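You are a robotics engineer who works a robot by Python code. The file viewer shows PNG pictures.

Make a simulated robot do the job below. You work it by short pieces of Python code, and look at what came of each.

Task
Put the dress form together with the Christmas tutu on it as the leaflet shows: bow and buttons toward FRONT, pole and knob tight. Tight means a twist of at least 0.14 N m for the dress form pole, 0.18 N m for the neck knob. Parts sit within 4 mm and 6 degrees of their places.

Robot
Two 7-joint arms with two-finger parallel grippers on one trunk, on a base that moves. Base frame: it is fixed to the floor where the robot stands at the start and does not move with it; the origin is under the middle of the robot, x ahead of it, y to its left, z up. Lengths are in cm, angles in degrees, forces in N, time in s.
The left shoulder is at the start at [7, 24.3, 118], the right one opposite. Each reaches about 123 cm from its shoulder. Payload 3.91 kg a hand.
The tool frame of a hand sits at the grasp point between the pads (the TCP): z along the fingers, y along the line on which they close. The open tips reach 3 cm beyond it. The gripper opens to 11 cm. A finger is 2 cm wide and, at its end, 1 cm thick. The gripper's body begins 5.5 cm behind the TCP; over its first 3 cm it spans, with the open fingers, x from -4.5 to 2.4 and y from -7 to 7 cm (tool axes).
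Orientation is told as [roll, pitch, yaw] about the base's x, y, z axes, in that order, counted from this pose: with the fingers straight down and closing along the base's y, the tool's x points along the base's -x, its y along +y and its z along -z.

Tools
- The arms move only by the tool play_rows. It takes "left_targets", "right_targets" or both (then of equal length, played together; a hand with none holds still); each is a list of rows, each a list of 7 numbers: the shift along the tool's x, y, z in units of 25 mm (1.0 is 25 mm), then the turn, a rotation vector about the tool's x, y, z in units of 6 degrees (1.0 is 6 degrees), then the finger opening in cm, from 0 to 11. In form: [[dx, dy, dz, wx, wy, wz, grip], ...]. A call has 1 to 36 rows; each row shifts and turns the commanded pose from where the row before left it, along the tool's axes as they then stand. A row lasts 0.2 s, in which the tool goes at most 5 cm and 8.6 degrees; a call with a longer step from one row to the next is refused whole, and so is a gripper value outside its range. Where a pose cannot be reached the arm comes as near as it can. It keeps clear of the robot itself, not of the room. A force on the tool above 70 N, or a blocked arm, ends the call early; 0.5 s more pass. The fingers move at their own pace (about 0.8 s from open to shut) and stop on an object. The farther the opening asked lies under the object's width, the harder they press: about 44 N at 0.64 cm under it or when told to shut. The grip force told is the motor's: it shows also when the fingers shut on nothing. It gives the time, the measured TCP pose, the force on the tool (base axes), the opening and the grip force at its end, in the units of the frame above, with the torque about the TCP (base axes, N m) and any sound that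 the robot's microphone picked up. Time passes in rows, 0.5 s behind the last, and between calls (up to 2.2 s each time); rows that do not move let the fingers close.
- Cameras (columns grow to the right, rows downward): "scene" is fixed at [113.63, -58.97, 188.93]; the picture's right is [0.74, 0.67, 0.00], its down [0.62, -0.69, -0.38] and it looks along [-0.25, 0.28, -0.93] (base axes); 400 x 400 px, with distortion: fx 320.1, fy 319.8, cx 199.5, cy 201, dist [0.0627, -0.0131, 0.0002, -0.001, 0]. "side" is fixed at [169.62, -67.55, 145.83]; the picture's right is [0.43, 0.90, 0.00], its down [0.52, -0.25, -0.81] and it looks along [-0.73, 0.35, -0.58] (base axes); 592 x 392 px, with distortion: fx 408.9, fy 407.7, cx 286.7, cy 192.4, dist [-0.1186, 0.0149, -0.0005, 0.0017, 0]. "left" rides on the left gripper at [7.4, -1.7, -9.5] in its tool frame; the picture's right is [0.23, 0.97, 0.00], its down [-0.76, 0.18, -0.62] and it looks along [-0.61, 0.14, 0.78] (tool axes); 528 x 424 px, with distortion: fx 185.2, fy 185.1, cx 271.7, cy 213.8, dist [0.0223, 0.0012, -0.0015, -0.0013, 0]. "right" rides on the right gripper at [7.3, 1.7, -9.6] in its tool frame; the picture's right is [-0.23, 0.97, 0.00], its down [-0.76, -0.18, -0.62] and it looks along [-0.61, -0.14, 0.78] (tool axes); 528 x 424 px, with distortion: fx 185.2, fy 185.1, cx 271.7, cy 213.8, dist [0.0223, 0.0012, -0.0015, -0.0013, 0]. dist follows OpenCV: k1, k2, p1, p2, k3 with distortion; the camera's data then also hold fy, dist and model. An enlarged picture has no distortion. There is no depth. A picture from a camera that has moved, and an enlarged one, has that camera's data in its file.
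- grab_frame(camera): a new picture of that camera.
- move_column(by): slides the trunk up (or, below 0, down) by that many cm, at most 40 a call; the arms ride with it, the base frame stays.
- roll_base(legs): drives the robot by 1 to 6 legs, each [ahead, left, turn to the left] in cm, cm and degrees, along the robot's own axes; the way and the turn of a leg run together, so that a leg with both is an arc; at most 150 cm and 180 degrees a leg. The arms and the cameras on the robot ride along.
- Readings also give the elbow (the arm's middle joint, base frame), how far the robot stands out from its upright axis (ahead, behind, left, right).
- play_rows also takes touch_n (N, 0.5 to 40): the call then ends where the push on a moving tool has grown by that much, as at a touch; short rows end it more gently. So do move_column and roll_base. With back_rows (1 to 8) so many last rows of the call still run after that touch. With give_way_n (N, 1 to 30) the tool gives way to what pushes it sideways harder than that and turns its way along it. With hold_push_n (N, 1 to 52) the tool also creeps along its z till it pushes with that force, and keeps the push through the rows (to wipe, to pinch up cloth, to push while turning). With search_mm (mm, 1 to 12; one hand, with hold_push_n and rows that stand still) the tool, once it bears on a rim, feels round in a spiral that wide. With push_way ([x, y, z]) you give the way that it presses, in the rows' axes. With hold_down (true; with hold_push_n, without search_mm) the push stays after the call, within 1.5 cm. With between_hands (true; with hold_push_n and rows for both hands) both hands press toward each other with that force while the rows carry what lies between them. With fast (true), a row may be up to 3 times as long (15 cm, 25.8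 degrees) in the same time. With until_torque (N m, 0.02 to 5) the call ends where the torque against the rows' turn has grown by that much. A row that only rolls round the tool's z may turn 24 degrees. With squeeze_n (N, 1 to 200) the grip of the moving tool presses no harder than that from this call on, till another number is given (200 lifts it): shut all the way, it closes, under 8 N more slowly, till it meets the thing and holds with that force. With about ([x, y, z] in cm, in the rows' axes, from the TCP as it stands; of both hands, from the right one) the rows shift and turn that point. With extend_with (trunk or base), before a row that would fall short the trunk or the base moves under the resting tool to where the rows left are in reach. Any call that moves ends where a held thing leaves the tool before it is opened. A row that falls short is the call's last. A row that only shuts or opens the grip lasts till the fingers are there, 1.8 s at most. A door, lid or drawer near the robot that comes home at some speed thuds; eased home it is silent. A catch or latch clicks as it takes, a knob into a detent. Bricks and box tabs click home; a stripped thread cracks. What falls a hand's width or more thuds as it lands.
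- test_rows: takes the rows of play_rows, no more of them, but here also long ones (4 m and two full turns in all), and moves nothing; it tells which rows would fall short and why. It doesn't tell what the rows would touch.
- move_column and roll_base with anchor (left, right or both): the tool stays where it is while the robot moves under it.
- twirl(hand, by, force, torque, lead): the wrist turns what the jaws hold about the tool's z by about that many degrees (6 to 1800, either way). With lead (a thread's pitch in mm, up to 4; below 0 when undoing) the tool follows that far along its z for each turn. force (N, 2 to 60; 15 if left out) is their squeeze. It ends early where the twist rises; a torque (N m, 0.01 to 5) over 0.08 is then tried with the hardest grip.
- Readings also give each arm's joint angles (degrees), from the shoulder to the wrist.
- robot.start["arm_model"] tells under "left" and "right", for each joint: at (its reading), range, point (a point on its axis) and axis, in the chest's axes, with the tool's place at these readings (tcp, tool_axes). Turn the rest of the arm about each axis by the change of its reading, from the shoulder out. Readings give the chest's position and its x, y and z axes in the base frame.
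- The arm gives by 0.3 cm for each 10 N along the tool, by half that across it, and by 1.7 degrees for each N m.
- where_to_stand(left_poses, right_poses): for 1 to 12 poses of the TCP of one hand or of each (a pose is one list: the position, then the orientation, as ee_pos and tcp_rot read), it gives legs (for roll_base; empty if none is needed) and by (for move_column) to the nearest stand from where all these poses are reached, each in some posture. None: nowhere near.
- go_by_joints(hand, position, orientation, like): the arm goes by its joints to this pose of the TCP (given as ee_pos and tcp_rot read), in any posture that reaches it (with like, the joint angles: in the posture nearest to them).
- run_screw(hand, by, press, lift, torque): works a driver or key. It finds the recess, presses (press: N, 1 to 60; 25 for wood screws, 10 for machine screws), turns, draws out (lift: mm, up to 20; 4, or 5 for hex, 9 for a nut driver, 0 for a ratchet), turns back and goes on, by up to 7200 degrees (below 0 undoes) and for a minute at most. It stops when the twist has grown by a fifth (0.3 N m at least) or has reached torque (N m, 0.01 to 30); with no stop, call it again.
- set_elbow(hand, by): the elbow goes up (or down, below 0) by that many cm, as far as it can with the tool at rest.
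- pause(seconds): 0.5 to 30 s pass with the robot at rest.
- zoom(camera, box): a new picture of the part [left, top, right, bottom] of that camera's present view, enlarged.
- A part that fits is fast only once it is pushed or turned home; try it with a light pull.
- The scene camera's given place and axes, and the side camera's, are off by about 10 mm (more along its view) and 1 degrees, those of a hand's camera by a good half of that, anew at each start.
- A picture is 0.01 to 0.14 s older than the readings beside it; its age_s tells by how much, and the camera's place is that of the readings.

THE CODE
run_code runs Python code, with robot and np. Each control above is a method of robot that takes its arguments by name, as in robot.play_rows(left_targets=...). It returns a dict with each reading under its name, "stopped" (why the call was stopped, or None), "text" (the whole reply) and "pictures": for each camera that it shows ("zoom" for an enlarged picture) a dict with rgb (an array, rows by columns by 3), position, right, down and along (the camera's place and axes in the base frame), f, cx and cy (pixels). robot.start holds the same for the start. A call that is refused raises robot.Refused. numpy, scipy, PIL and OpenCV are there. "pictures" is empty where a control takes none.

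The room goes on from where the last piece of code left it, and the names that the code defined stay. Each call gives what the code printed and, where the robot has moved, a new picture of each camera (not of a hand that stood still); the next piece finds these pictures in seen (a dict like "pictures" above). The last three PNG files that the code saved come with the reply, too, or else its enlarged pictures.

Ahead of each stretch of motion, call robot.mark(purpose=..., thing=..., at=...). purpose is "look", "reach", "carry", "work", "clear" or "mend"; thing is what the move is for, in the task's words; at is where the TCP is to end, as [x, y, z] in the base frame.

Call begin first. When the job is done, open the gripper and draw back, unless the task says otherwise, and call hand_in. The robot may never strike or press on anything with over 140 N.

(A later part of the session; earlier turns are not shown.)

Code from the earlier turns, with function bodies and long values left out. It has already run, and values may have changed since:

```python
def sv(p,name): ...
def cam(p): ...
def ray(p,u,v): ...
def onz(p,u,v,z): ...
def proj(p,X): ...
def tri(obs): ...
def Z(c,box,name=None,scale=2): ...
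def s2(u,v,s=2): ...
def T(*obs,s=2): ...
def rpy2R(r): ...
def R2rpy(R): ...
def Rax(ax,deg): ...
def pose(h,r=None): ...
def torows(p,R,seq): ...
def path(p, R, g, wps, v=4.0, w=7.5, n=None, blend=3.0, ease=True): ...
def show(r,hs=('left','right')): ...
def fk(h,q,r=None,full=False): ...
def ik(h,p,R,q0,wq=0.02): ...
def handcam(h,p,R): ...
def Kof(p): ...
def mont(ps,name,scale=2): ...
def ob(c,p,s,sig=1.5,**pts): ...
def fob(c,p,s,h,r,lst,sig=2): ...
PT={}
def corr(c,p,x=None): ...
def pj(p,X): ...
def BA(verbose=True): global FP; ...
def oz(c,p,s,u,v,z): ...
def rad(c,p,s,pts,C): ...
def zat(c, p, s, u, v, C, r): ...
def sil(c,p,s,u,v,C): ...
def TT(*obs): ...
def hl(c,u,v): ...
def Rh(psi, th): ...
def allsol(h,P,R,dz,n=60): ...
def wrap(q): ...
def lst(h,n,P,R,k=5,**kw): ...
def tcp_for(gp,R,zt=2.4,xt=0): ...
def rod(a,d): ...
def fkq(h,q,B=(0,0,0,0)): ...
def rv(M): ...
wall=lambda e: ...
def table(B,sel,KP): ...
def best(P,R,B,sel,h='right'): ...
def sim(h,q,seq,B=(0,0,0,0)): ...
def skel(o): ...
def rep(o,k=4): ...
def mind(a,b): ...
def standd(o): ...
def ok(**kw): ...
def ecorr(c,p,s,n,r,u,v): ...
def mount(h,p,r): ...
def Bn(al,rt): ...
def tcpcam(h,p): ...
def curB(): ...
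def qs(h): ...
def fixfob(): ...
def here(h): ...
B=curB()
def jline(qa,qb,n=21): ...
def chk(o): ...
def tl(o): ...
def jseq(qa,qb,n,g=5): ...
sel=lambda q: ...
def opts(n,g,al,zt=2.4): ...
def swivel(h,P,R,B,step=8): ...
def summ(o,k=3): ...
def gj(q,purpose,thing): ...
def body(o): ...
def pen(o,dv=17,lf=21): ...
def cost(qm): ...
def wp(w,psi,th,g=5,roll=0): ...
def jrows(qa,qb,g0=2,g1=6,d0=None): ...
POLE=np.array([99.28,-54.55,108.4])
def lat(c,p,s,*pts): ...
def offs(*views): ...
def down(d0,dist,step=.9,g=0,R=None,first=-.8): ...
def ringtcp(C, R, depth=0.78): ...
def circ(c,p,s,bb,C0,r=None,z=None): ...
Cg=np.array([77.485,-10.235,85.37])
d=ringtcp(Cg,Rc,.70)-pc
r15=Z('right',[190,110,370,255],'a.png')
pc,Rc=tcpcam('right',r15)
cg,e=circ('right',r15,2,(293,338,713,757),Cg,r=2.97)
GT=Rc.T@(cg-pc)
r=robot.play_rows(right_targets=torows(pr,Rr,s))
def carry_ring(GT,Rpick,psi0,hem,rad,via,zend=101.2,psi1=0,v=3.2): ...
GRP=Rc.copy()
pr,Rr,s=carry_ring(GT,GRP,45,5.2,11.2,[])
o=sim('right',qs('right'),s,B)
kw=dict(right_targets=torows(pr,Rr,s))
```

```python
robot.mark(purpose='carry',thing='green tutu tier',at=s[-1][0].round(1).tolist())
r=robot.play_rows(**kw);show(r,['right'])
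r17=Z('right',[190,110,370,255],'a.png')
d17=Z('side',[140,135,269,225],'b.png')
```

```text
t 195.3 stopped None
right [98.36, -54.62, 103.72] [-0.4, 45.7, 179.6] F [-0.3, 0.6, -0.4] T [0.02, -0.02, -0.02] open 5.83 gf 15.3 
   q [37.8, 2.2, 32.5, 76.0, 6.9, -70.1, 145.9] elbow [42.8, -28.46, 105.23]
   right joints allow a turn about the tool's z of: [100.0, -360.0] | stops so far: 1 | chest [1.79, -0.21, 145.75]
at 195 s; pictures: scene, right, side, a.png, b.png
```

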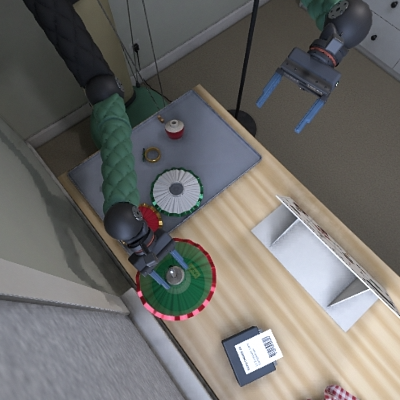

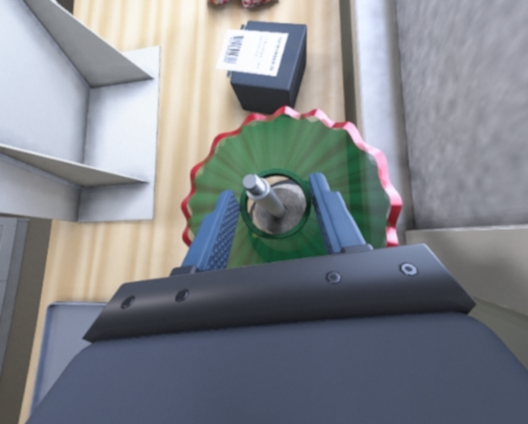

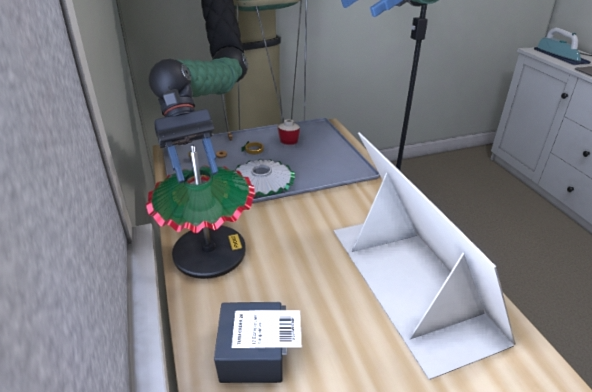

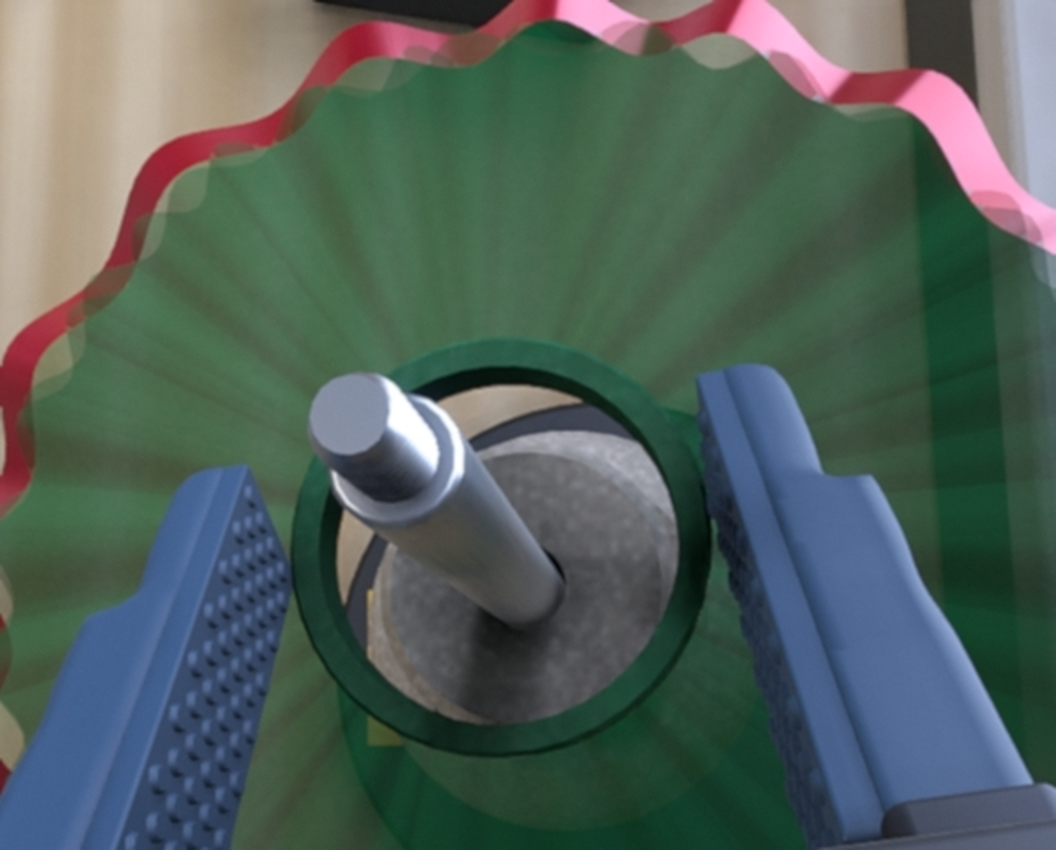

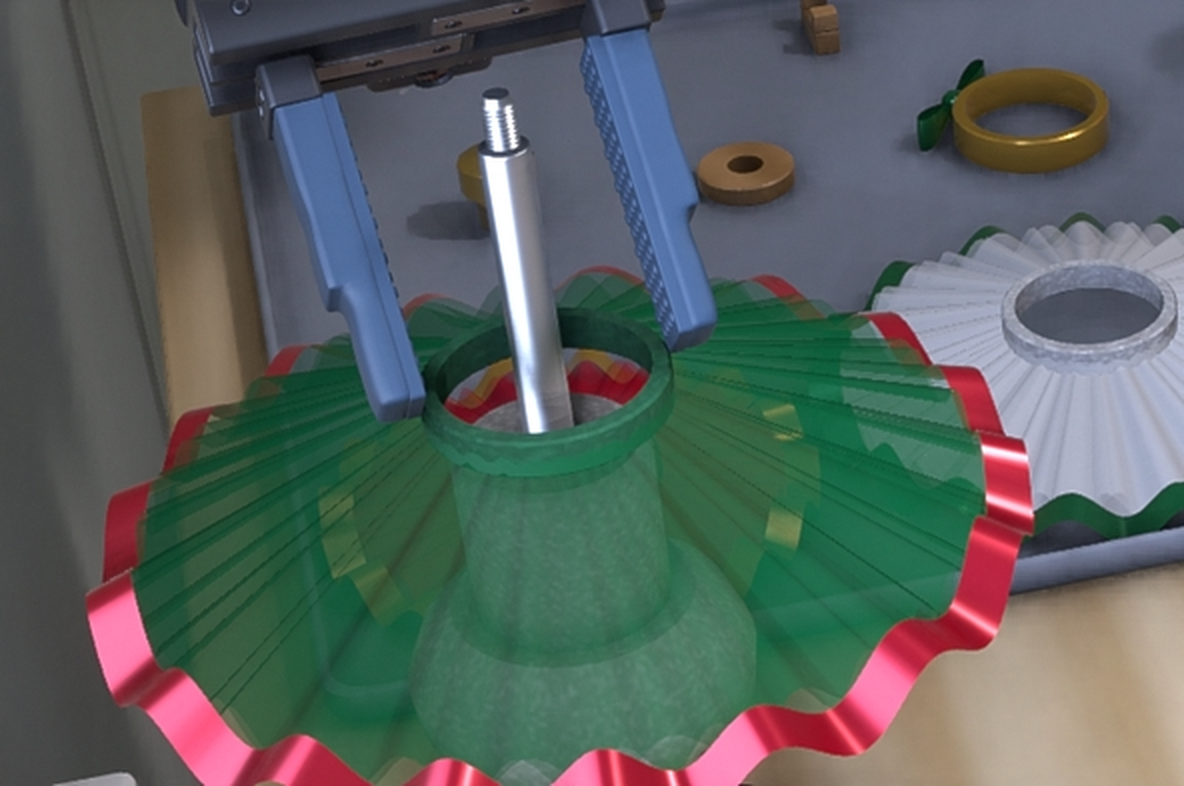

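```python
cg,e=circ('right',r17,2,(292,338,713,757),[99.3,-54.5,101.2],r=2.97);print(cg,e)
hp,e=circ('right',r17,2,(390,452,662,None),[99.3,-54.5,99],z=98.98);print(hp,e)
print(circ('right',r17,2,(309,373,391,456),[99.3,-54.5,108.4],z=108.4))
print('side lateral',lat('side',d17,2,(422,405),(673,370))[0],lat('side',d17,2,(456,490),(660,460))[0],lat('side',d17,2,(481,160),(531,155),(525,420),(573,415))[0])
```

```text
[ 99.701 -54.434 101.018] 0.4
[ 99.357 -54.495   2.158] 0.0
(array([ 99.336, -54.482,   0.311]), np.float64(0.1))
side lateral -0.1792986327316881 -0.09196310049921408 -0.06773163604791274
at 195 s; pictures: none, as the robot has not moved
```

```python
robot.mark(purpose='carry',thing='green tutu tier',at=[98,-54.6,98.2])
r=robot.play_rows(right_targets=down([-.33,-.05],6.3,.7,first=-.4),touch_n=3);show(r,['right'])
r18=Z('right',[190,110,370,255],'a.png')
d18=Z('side',[140,150,269,240],'b.png')
```

```text
t 198.1 stopped stopped in row 9 (right hand): the force on the tool changed by as much as was asked; the commanded pose now lies on the row's line, as far along as the tool got
right [97.63, -54.58, 99.14] [-0.3, 45.7, 179.6] F [1.8, -1.1, -0.9] T [-0.03, 0.01, -0.06] open 5.83 gf 15.2 
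   q [35.8, 2.1, 32.9, 73.8, 8.2, -66.3, 144.7] elbow [41.03, -28.22, 103.87]
   right joints allow a turn about the tool's z of: [110.0, -360.0] | stops so far: 1 | stopped in row 9 (right hand): the force on the tool changed by as much as was asked; the commanded pose now lies on the row's line, as far along as the tool got | chest [1.84, -0.22, 145.79]
at 198 s; pictures: scene, right, side, a.png, b.png
```

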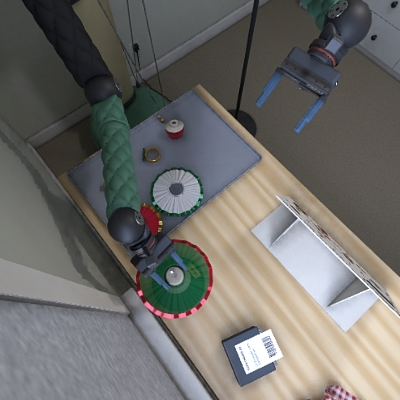

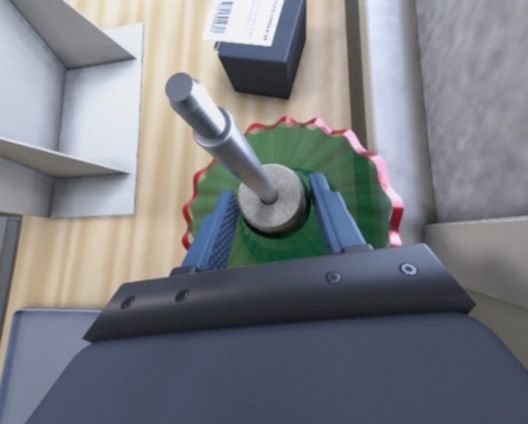

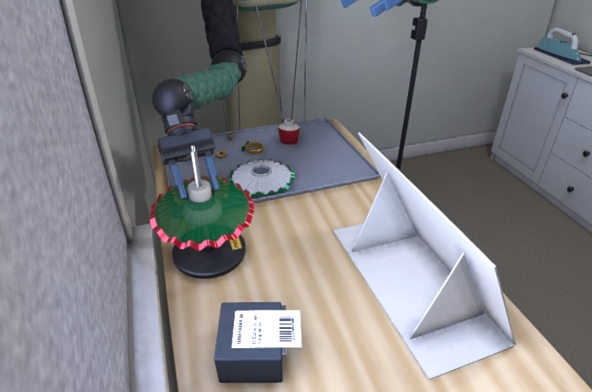

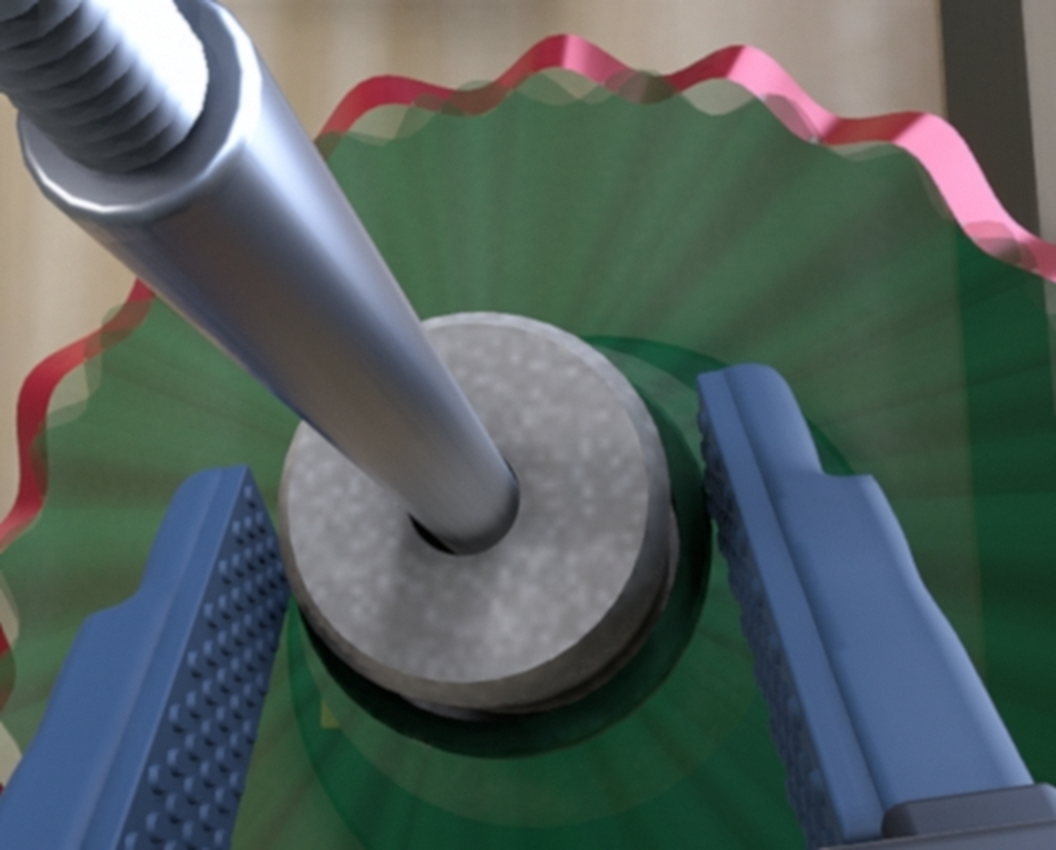

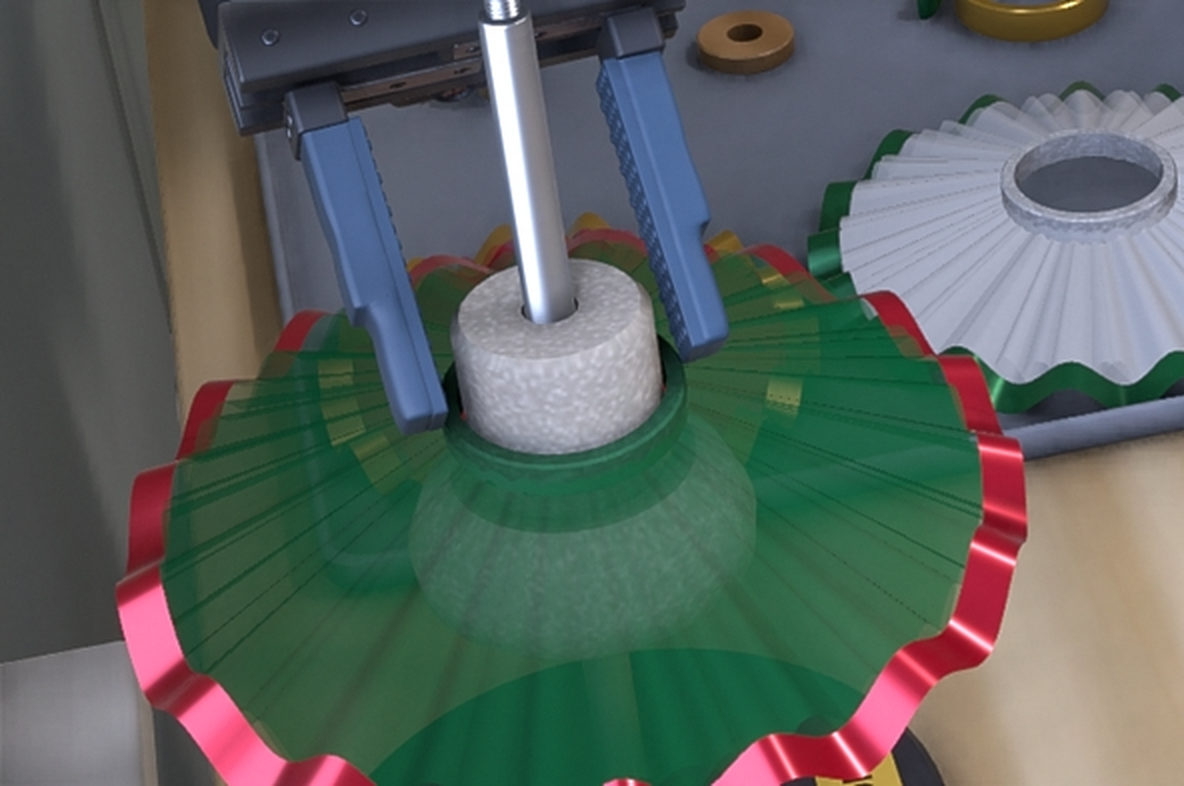

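```python
r=robot.play_rows(right_targets=down([.22,-.03],1.6,.35,first=-.1),touch_n=3.5);show(r,['right'])
r18=Z('right',[190,110,370,255],'a.png')
d18=Z('side',[140,150,269,240],'b.png')
```

```text
t 199.8 stopped stopped in row 6 (right hand): the force on the tool changed by as much as was asked; the commanded pose now lies on the row's line, as far along as the tool got
right [98.04, -54.77, 98.0] [-0.5, 45.7, 179.6] F [-1.2, 0.2, 1.7] T [-0.01, -0.03, 0.04] open 5.83 gf 15.0 
   q [36.0, 2.3, 33.2, 72.2, 8.4, -64.9, 144.1] elbow [41.15, -28.36, 104.24]
   right joints allow a turn about the tool's z of: [100.0, -360.0] | stops so far: 1 | stopped in row 6 (right hand): the force on the tool changed by as much as was asked; the commanded pose now lies on the row's line, as far along as the tool got | chest [1.75, -0.19, 145.79]
at 200 s; pictures: scene, right, side, a.png, b.png
```

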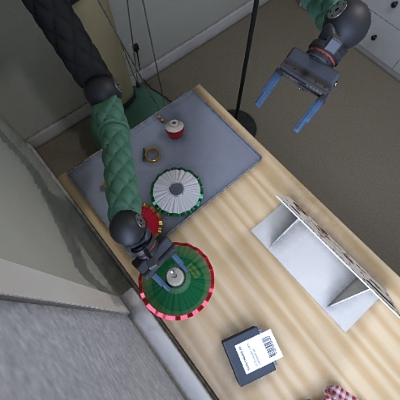

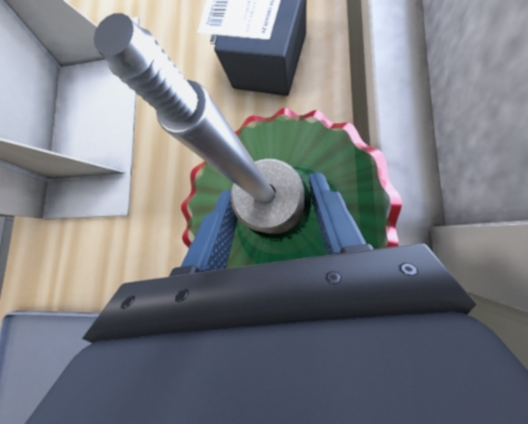

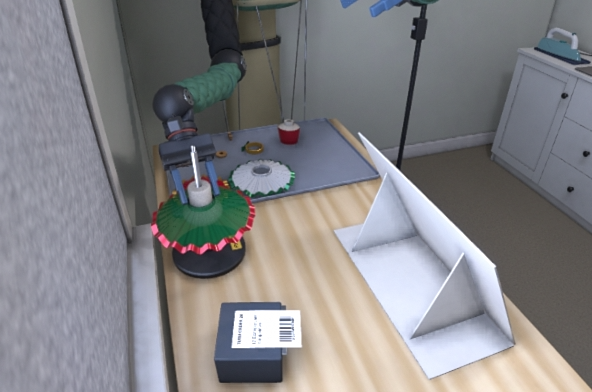

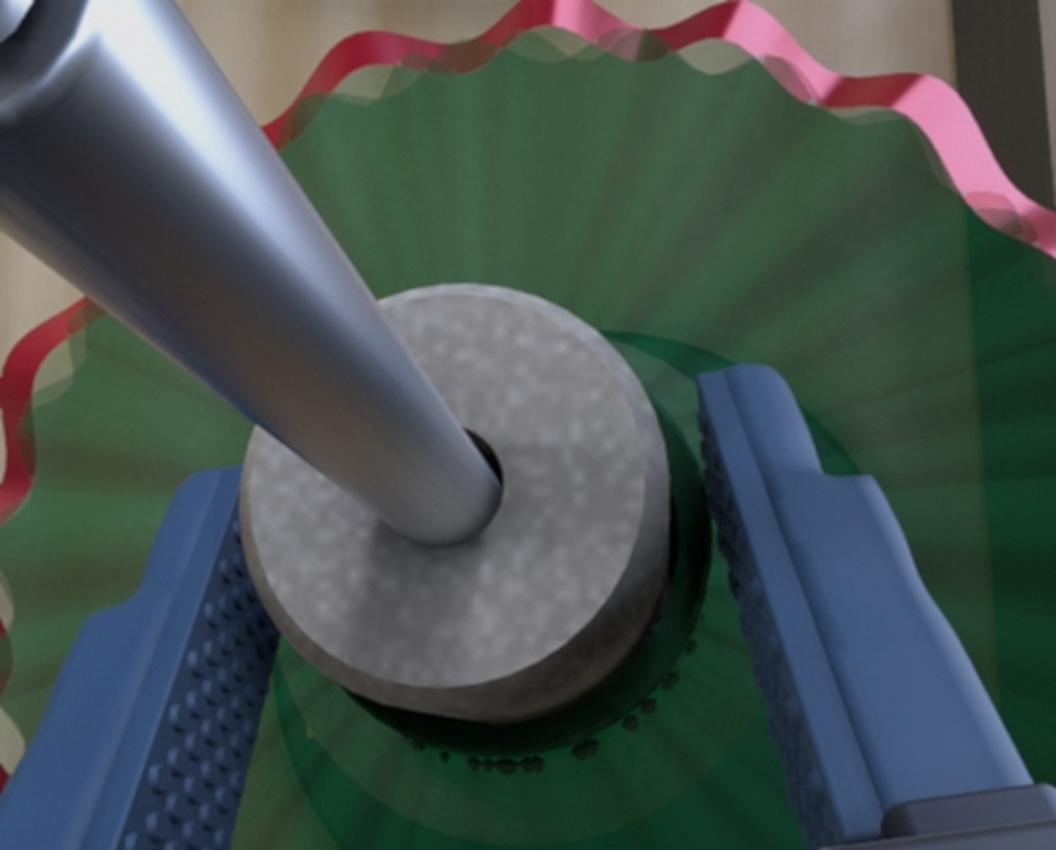

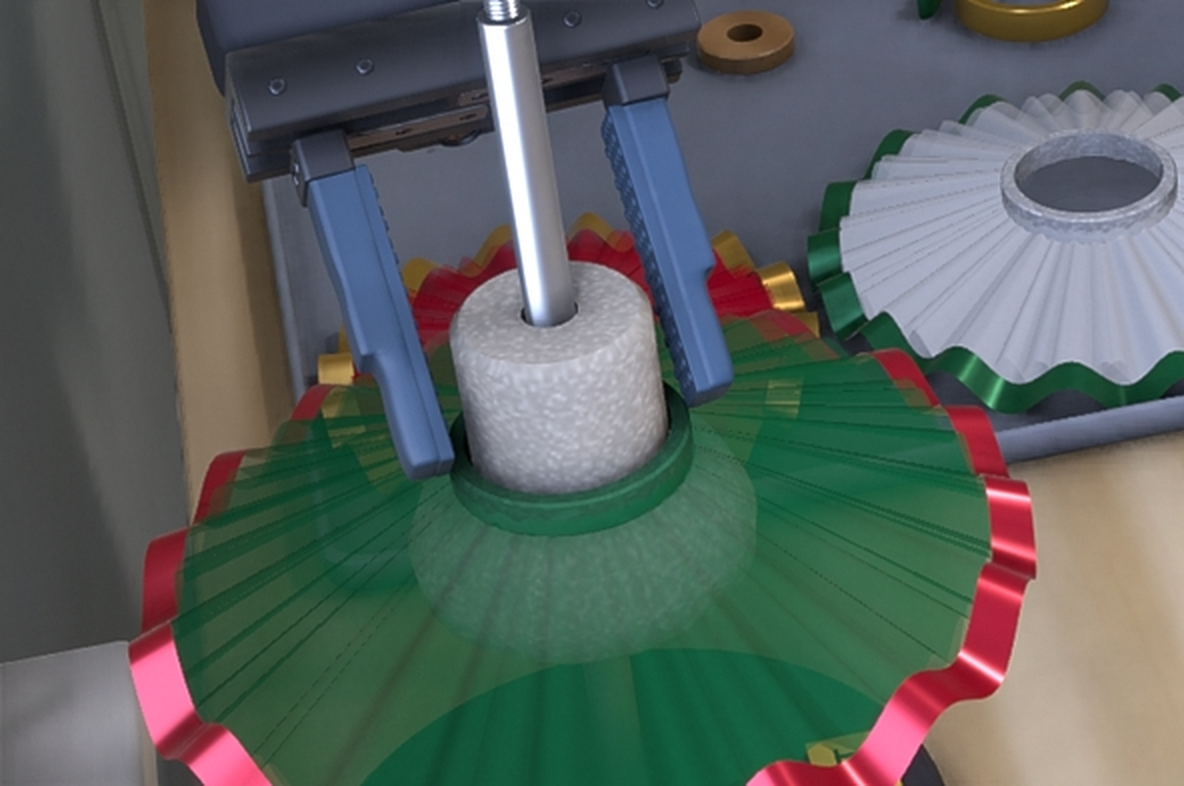

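```python
def goto_ring(name,thing,prev,psi,hz=3.5,op=8):
    pr,Rr=here('right');RG=Rh(psi,45);PG=ringtcp(PT[name],RG,.3)+[0,0,hz]
    s=path(pr,Rr,7.4,[(pr+[-2,0,1.5],Rr,7.6),(pr+[-12,1.5,1.5],Rr,op),(PG+[0,0,2],RG,op),(PG,RG,op)],v=4,blend=3);o=sim('right',qs('right'),s,B);summ(o,99)
    rows=torows(pr,Rr,s)
    if ok(right_targets=rows) and min(wall(x[1]) for x in o)>12:
        robot.mark(purpose='clear',thing=prev,at=(pr+[-12,1.5,1.5]).round(1).tolist())
        robot.play_rows(right_targets=[[0,0,0,0,0,0,7.4]])
        robot.mark(purpose='reach',thing=thing,at=PG.round(1).tolist())
        r=robot.play_rows(right_targets=rows);show(r,['right'])
goto_ring('white','white tutu tier','green tutu tier',25)
r19=Z('right',[190,110,370,255],'a.png')
d19=Z('side',[150,135,300,255],'b.png')
```

```text
0 [36, 2, 33, 73, 9, -66, 144] [42.0, -28.0, 104.0] err 0.0
   11 [9, -11, 26, 103, 22, -77, 128] [19.0, -16.0, 93.0] err 0.0
   wall 13.6 zmin over table 97.0 left 46 maxerr 0.0
t 204.6 stopped None
right [75.17, -32.01, 89.43] [0.6, 44.7, -155.0] F [1.0, -0.8, 0.8] T [0.02, 0.02, 0.0] open 7.99 gf 0.1 
   q [7.2, -8.3, 22.2, 103.0, 22.4, -75.3, 131.2] elbow [17.27, -17.74, 93.0]
   right joints allow a turn about the tool's z of: [0.0, -360.0] | stops so far: 1 | chest [1.37, 0.03, 145.76]
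at 205 s; pictures: scene, right, side, a.png, b.png
```

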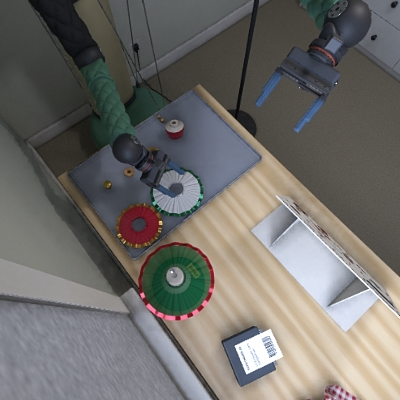

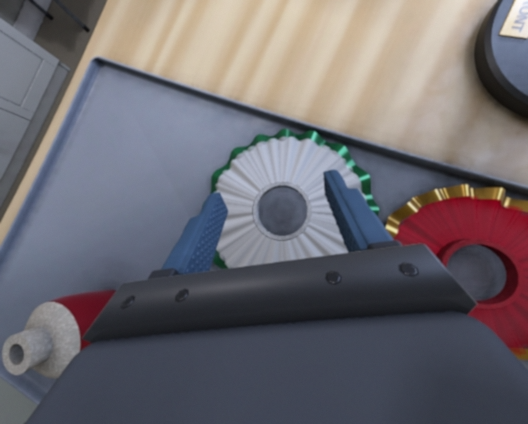

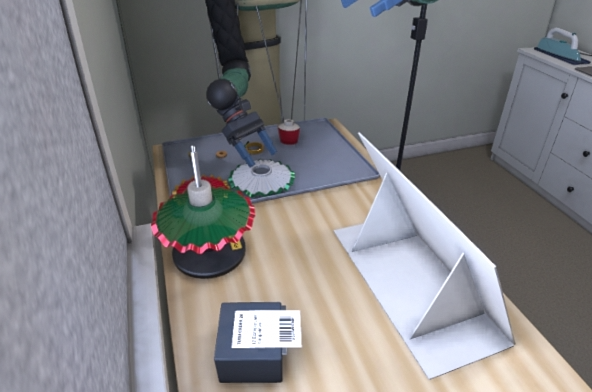

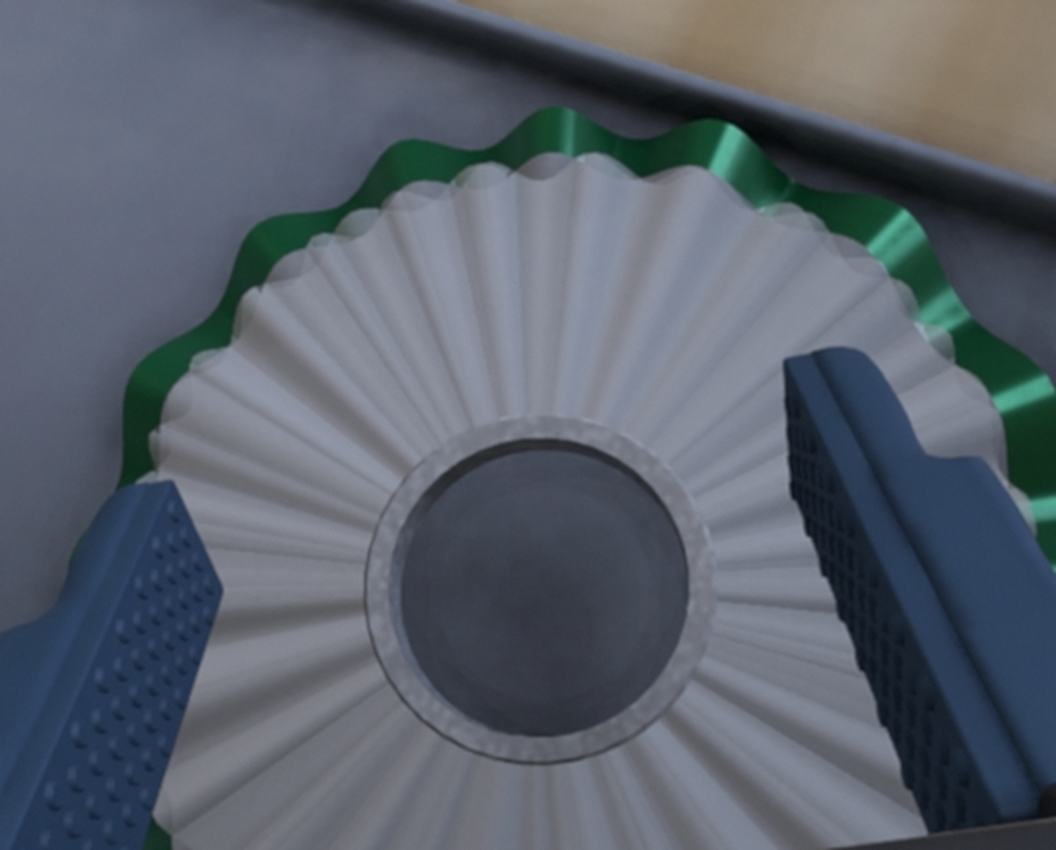

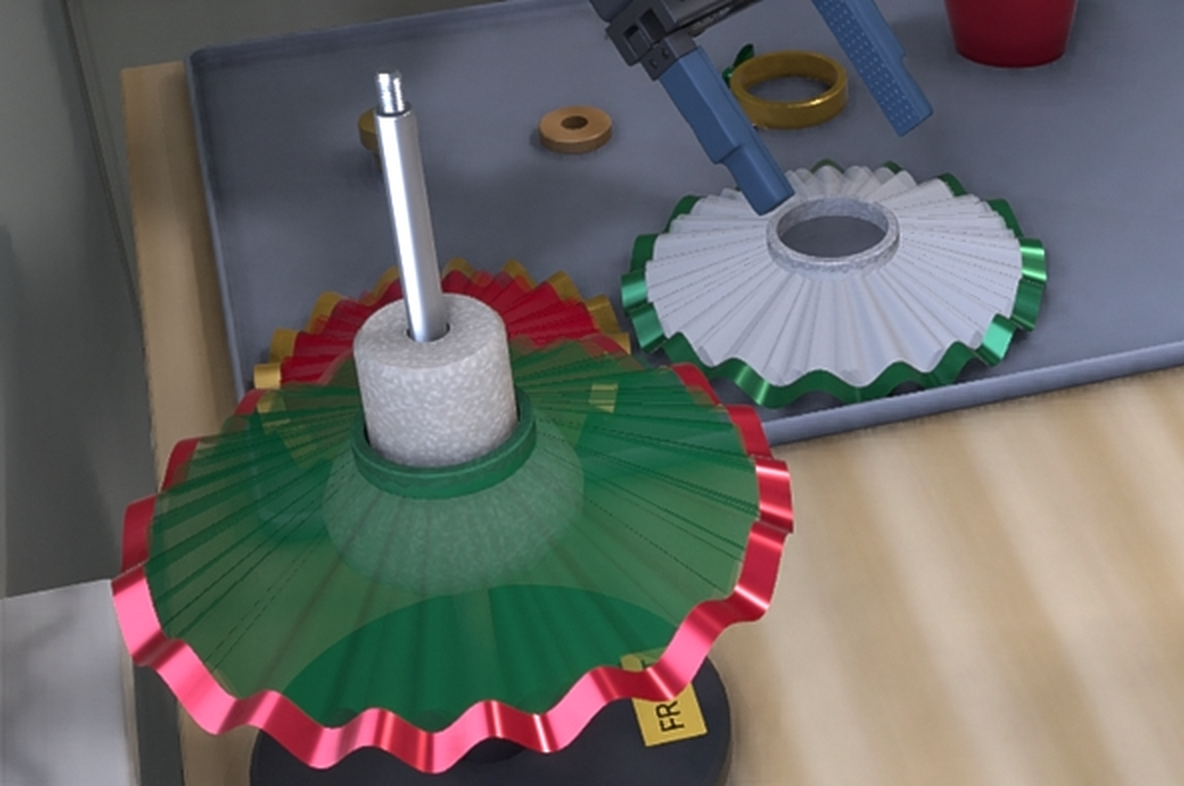

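```python
def grip_ring(p,bb,C0,thing,depth=.55):
    pc,Rc=tcpcam('right',p);c,e=circ('right',p,2,bb,C0,r=2.97);d=ringtcp(c,Rc,depth)-pc;print(c,e,d)
    n=5;zs=[.25,.55,.78,.92,1];seq=[(pc+[d[0]*min(1,2*z),d[1]*min(1,2*z),d[2]*z],Rc,8-1.3*min(1,1.5*z)) for z in zs]
    robot.mark(purpose='reach',thing=thing,at=(pc+d).round(1).tolist())
    r=robot.play_rows(right_targets=torows(pc,Rc,seq),touch_n=3);show(r,['right'])
    r=robot.play_rows(right_targets=[[0]*7],squeeze_n=18);show(r,['right'])
grip_ring(r19,(364,414,716,766),PT['white'],'white tutu tier')
r20=Z('right',[190,110,370,255],'a.png')
d20=Z('side',[215,135,314,201],'b.png')
```

```text
[ 76.221 -31.723  83.561] 0.2 [-0.23731106 -0.2805076  -3.58709683]
t 206.9 stopped stopped in row 5 (right hand): the force on the tool changed by as much as was asked; the commanded pose now lies on the row's line, as far along as the tool got
right [74.92, -32.3, 86.13] [0.2, 45.0, -155.4] F [0.2, 0.9, -0.2] T [0.06, -0.05, 0.04] open 6.79 gf 0.2 
   q [6.2, -7.9, 22.5, 100.2, 24.1, -72.1, 129.5] elbow [16.21, -18.05, 92.65]
   right joints allow a turn about the tool's z of: [0.0, -360.0] | stops so far: 1 | stopped in row 5 (right hand): the force on the tool changed by as much as was asked; the commanded pose now lies on the row's line, as far along as the tool got | chest [1.39, 0.02, 145.75]
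t 207.8 stopped None
right [74.75, -32.31, 86.13] [0.2, 45.0, -155.4] F [0.0, -1.2, 3.1] T [-0.03, -0.01, -0.04] open 5.8 gf 16.1 
   q [6.2, -7.9, 22.6, 100.3, 24.1, -72.2, 129.6] elbow [16.21, -18.05, 92.65]
   right joints allow a turn about the tool's z of: [0.0, -360.0] | stops so far: 1 | chest [1.33, 0.02, 145.75]
at 208 s; pictures: scene, right, side, a.png, b.png
```

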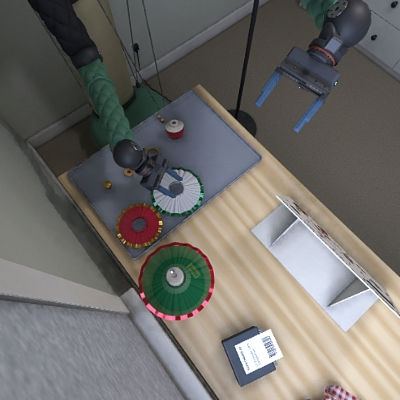

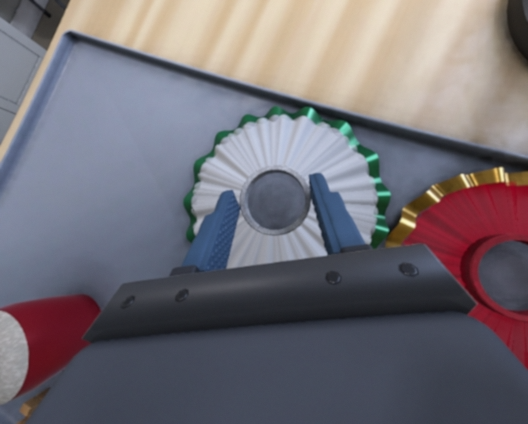

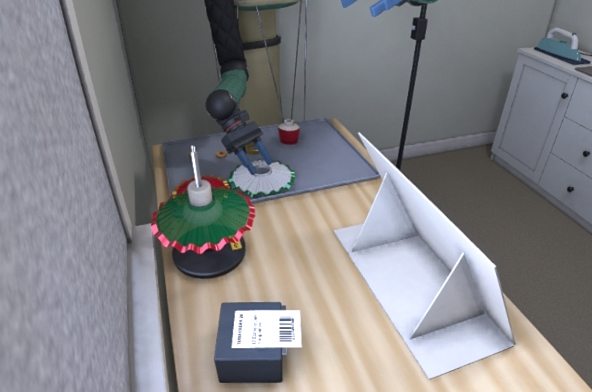

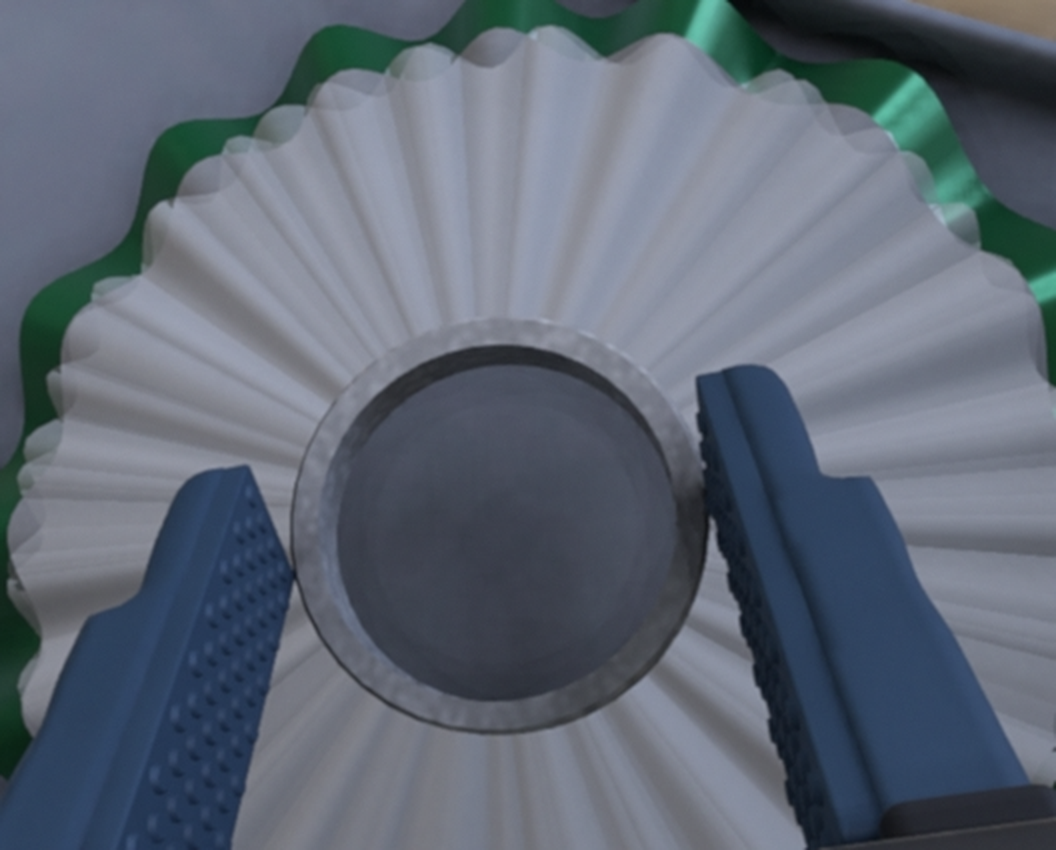

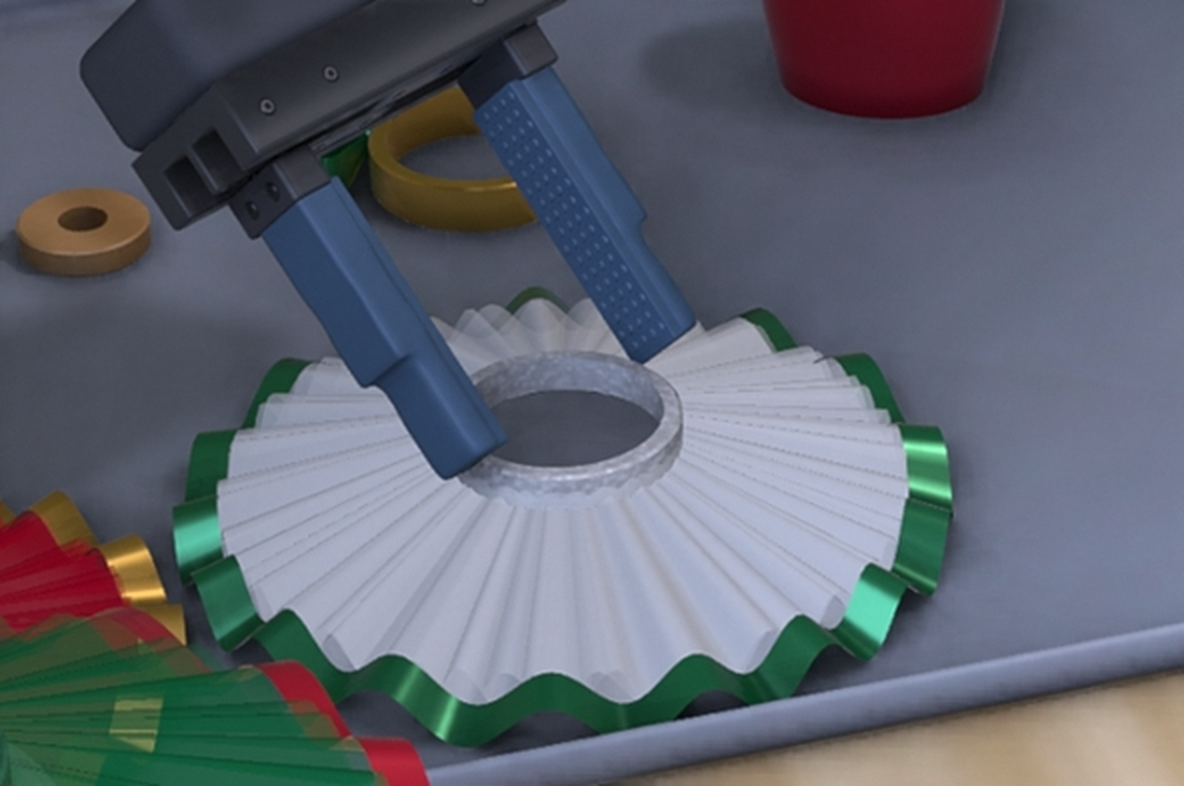

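```python
pr,Rr=here('right');pc,Rc=tcpcam('right',r20)
cg,e=circ('right',r20,2,(291,317,709,735),PT['white'],r=2.97);GT=Rc.T@(cg-pc);GRP=Rc.copy();print(cg,e,GT,cg-(pc+Rc@[-1,0,3]))
s=[(pr+[0,0,z],Rr,0) for z in(.4,1.1,2.2,3.5,4.5)]
robot.mark(purpose='carry',thing='white tutu tier',at=(pr+[0,0,4.5]).round(1).tolist())
r=robot.play_rows(right_targets=torows(pr,Rr,s));show(r,['right'])
r21=Z('right',[190,110,370,255],'a.png')
```

```text
[ 76.283 -31.547  83.515] 0.2 [-0.73922143 -0.00560474  3.09736801] [0.22803794 0.11014983 0.11568541]
t 209.8 stopped None
right [74.78, -32.52, 90.7] [0.1, 45.0, -155.4] F [-0.1, 0.1, -0.5] T [0.0, 0.0, 0.0] open 5.8 gf 15.6 
   q [7.3, -8.1, 22.6, 104.5, 23.0, -76.9, 131.7] elbow [17.06, -18.4, 92.88]
   right joints allow a turn about the tool's z of: [0.0, -360.0] | stops so far: 1 | chest [1.38, 0.03, 145.75]
at 210 s; pictures: scene, right, side, a.png
```

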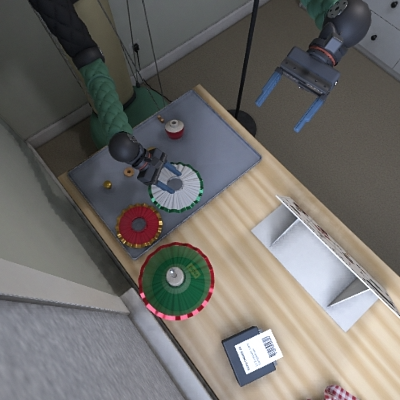

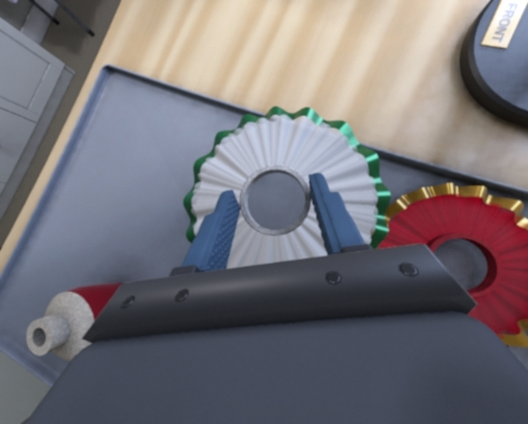

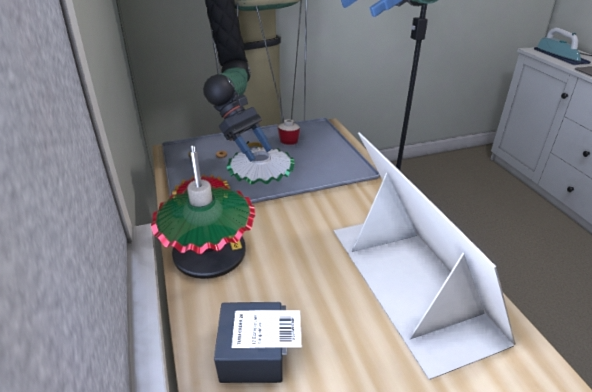

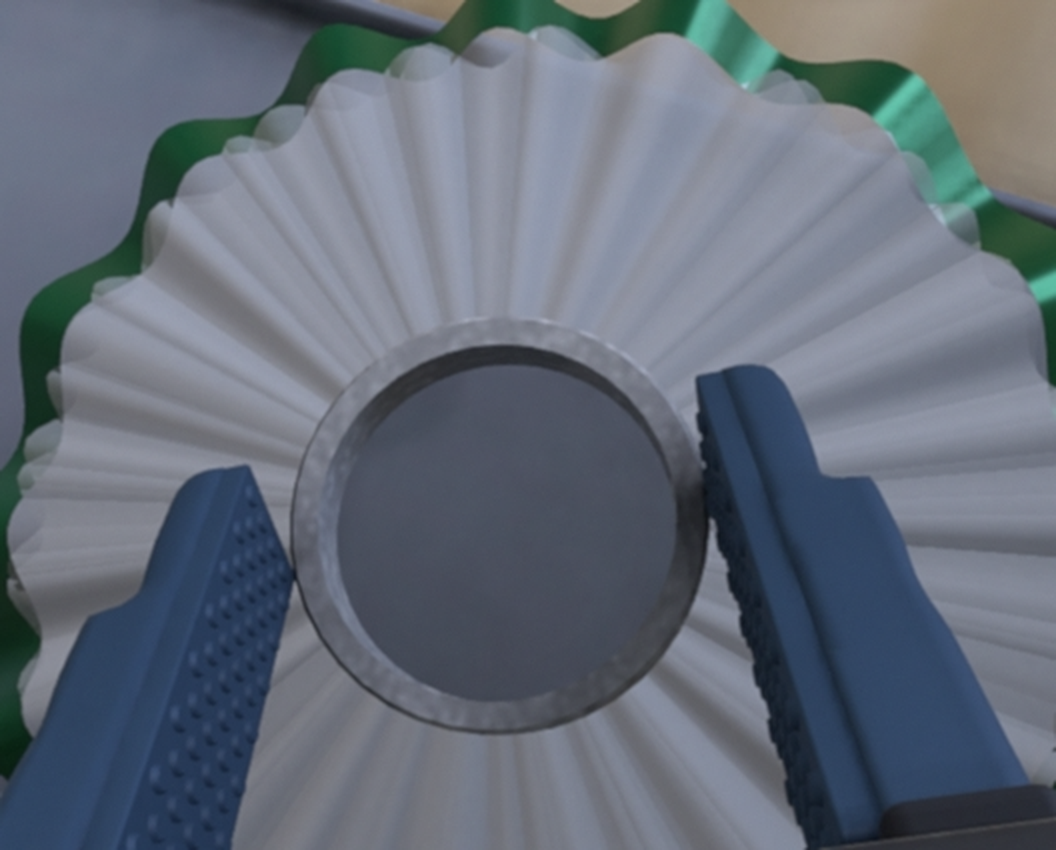

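```python
pr,Rr,s=carry_ring(GT,GRP,25,3.4,9.8,[])
o=sim('right',qs('right'),s,B);summ(o,99);kw=dict(right_targets=torows(pr,Rr,s))
if ok(**kw):
    robot.mark(purpose='carry',thing='white tutu tier',at=s[-1][0].round(1).tolist())
    r=robot.play_rows(**kw);show(r,['right'])
    r22=Z('right',[190,110,370,255],'a.png')
    d22=Z('side',[140,135,269,225],'b.png')
```

```text
0 [8, -8, 23, 104, 23, -77, 132] [19.0, -18.0, 93.0] err 0.0
   19 [37, 4, 30, 76, 8, -70, 149] [43.0, -30.0, 104.0] err 0.0
   wall 14.1 zmin over table 98.3 left 35 maxerr 0.0
t 214.7 stopped None
right [97.56, -54.45, 103.95] [0.2, 44.9, 179.7] F [0.2, 0.2, -0.2] T [-0.02, -0.02, 0.03] open 5.8 gf 15.4 
   q [36.3, 3.7, 29.5, 77.3, 7.8, -70.9, 148.9] elbow [41.53, -29.65, 104.25]
   right joints allow a turn about the tool's z of: [100.0, -360.0] | stops so far: 1 | chest [1.69, -0.2, 145.8]
at 215 s; pictures: scene, right, side, a.png, b.png
```

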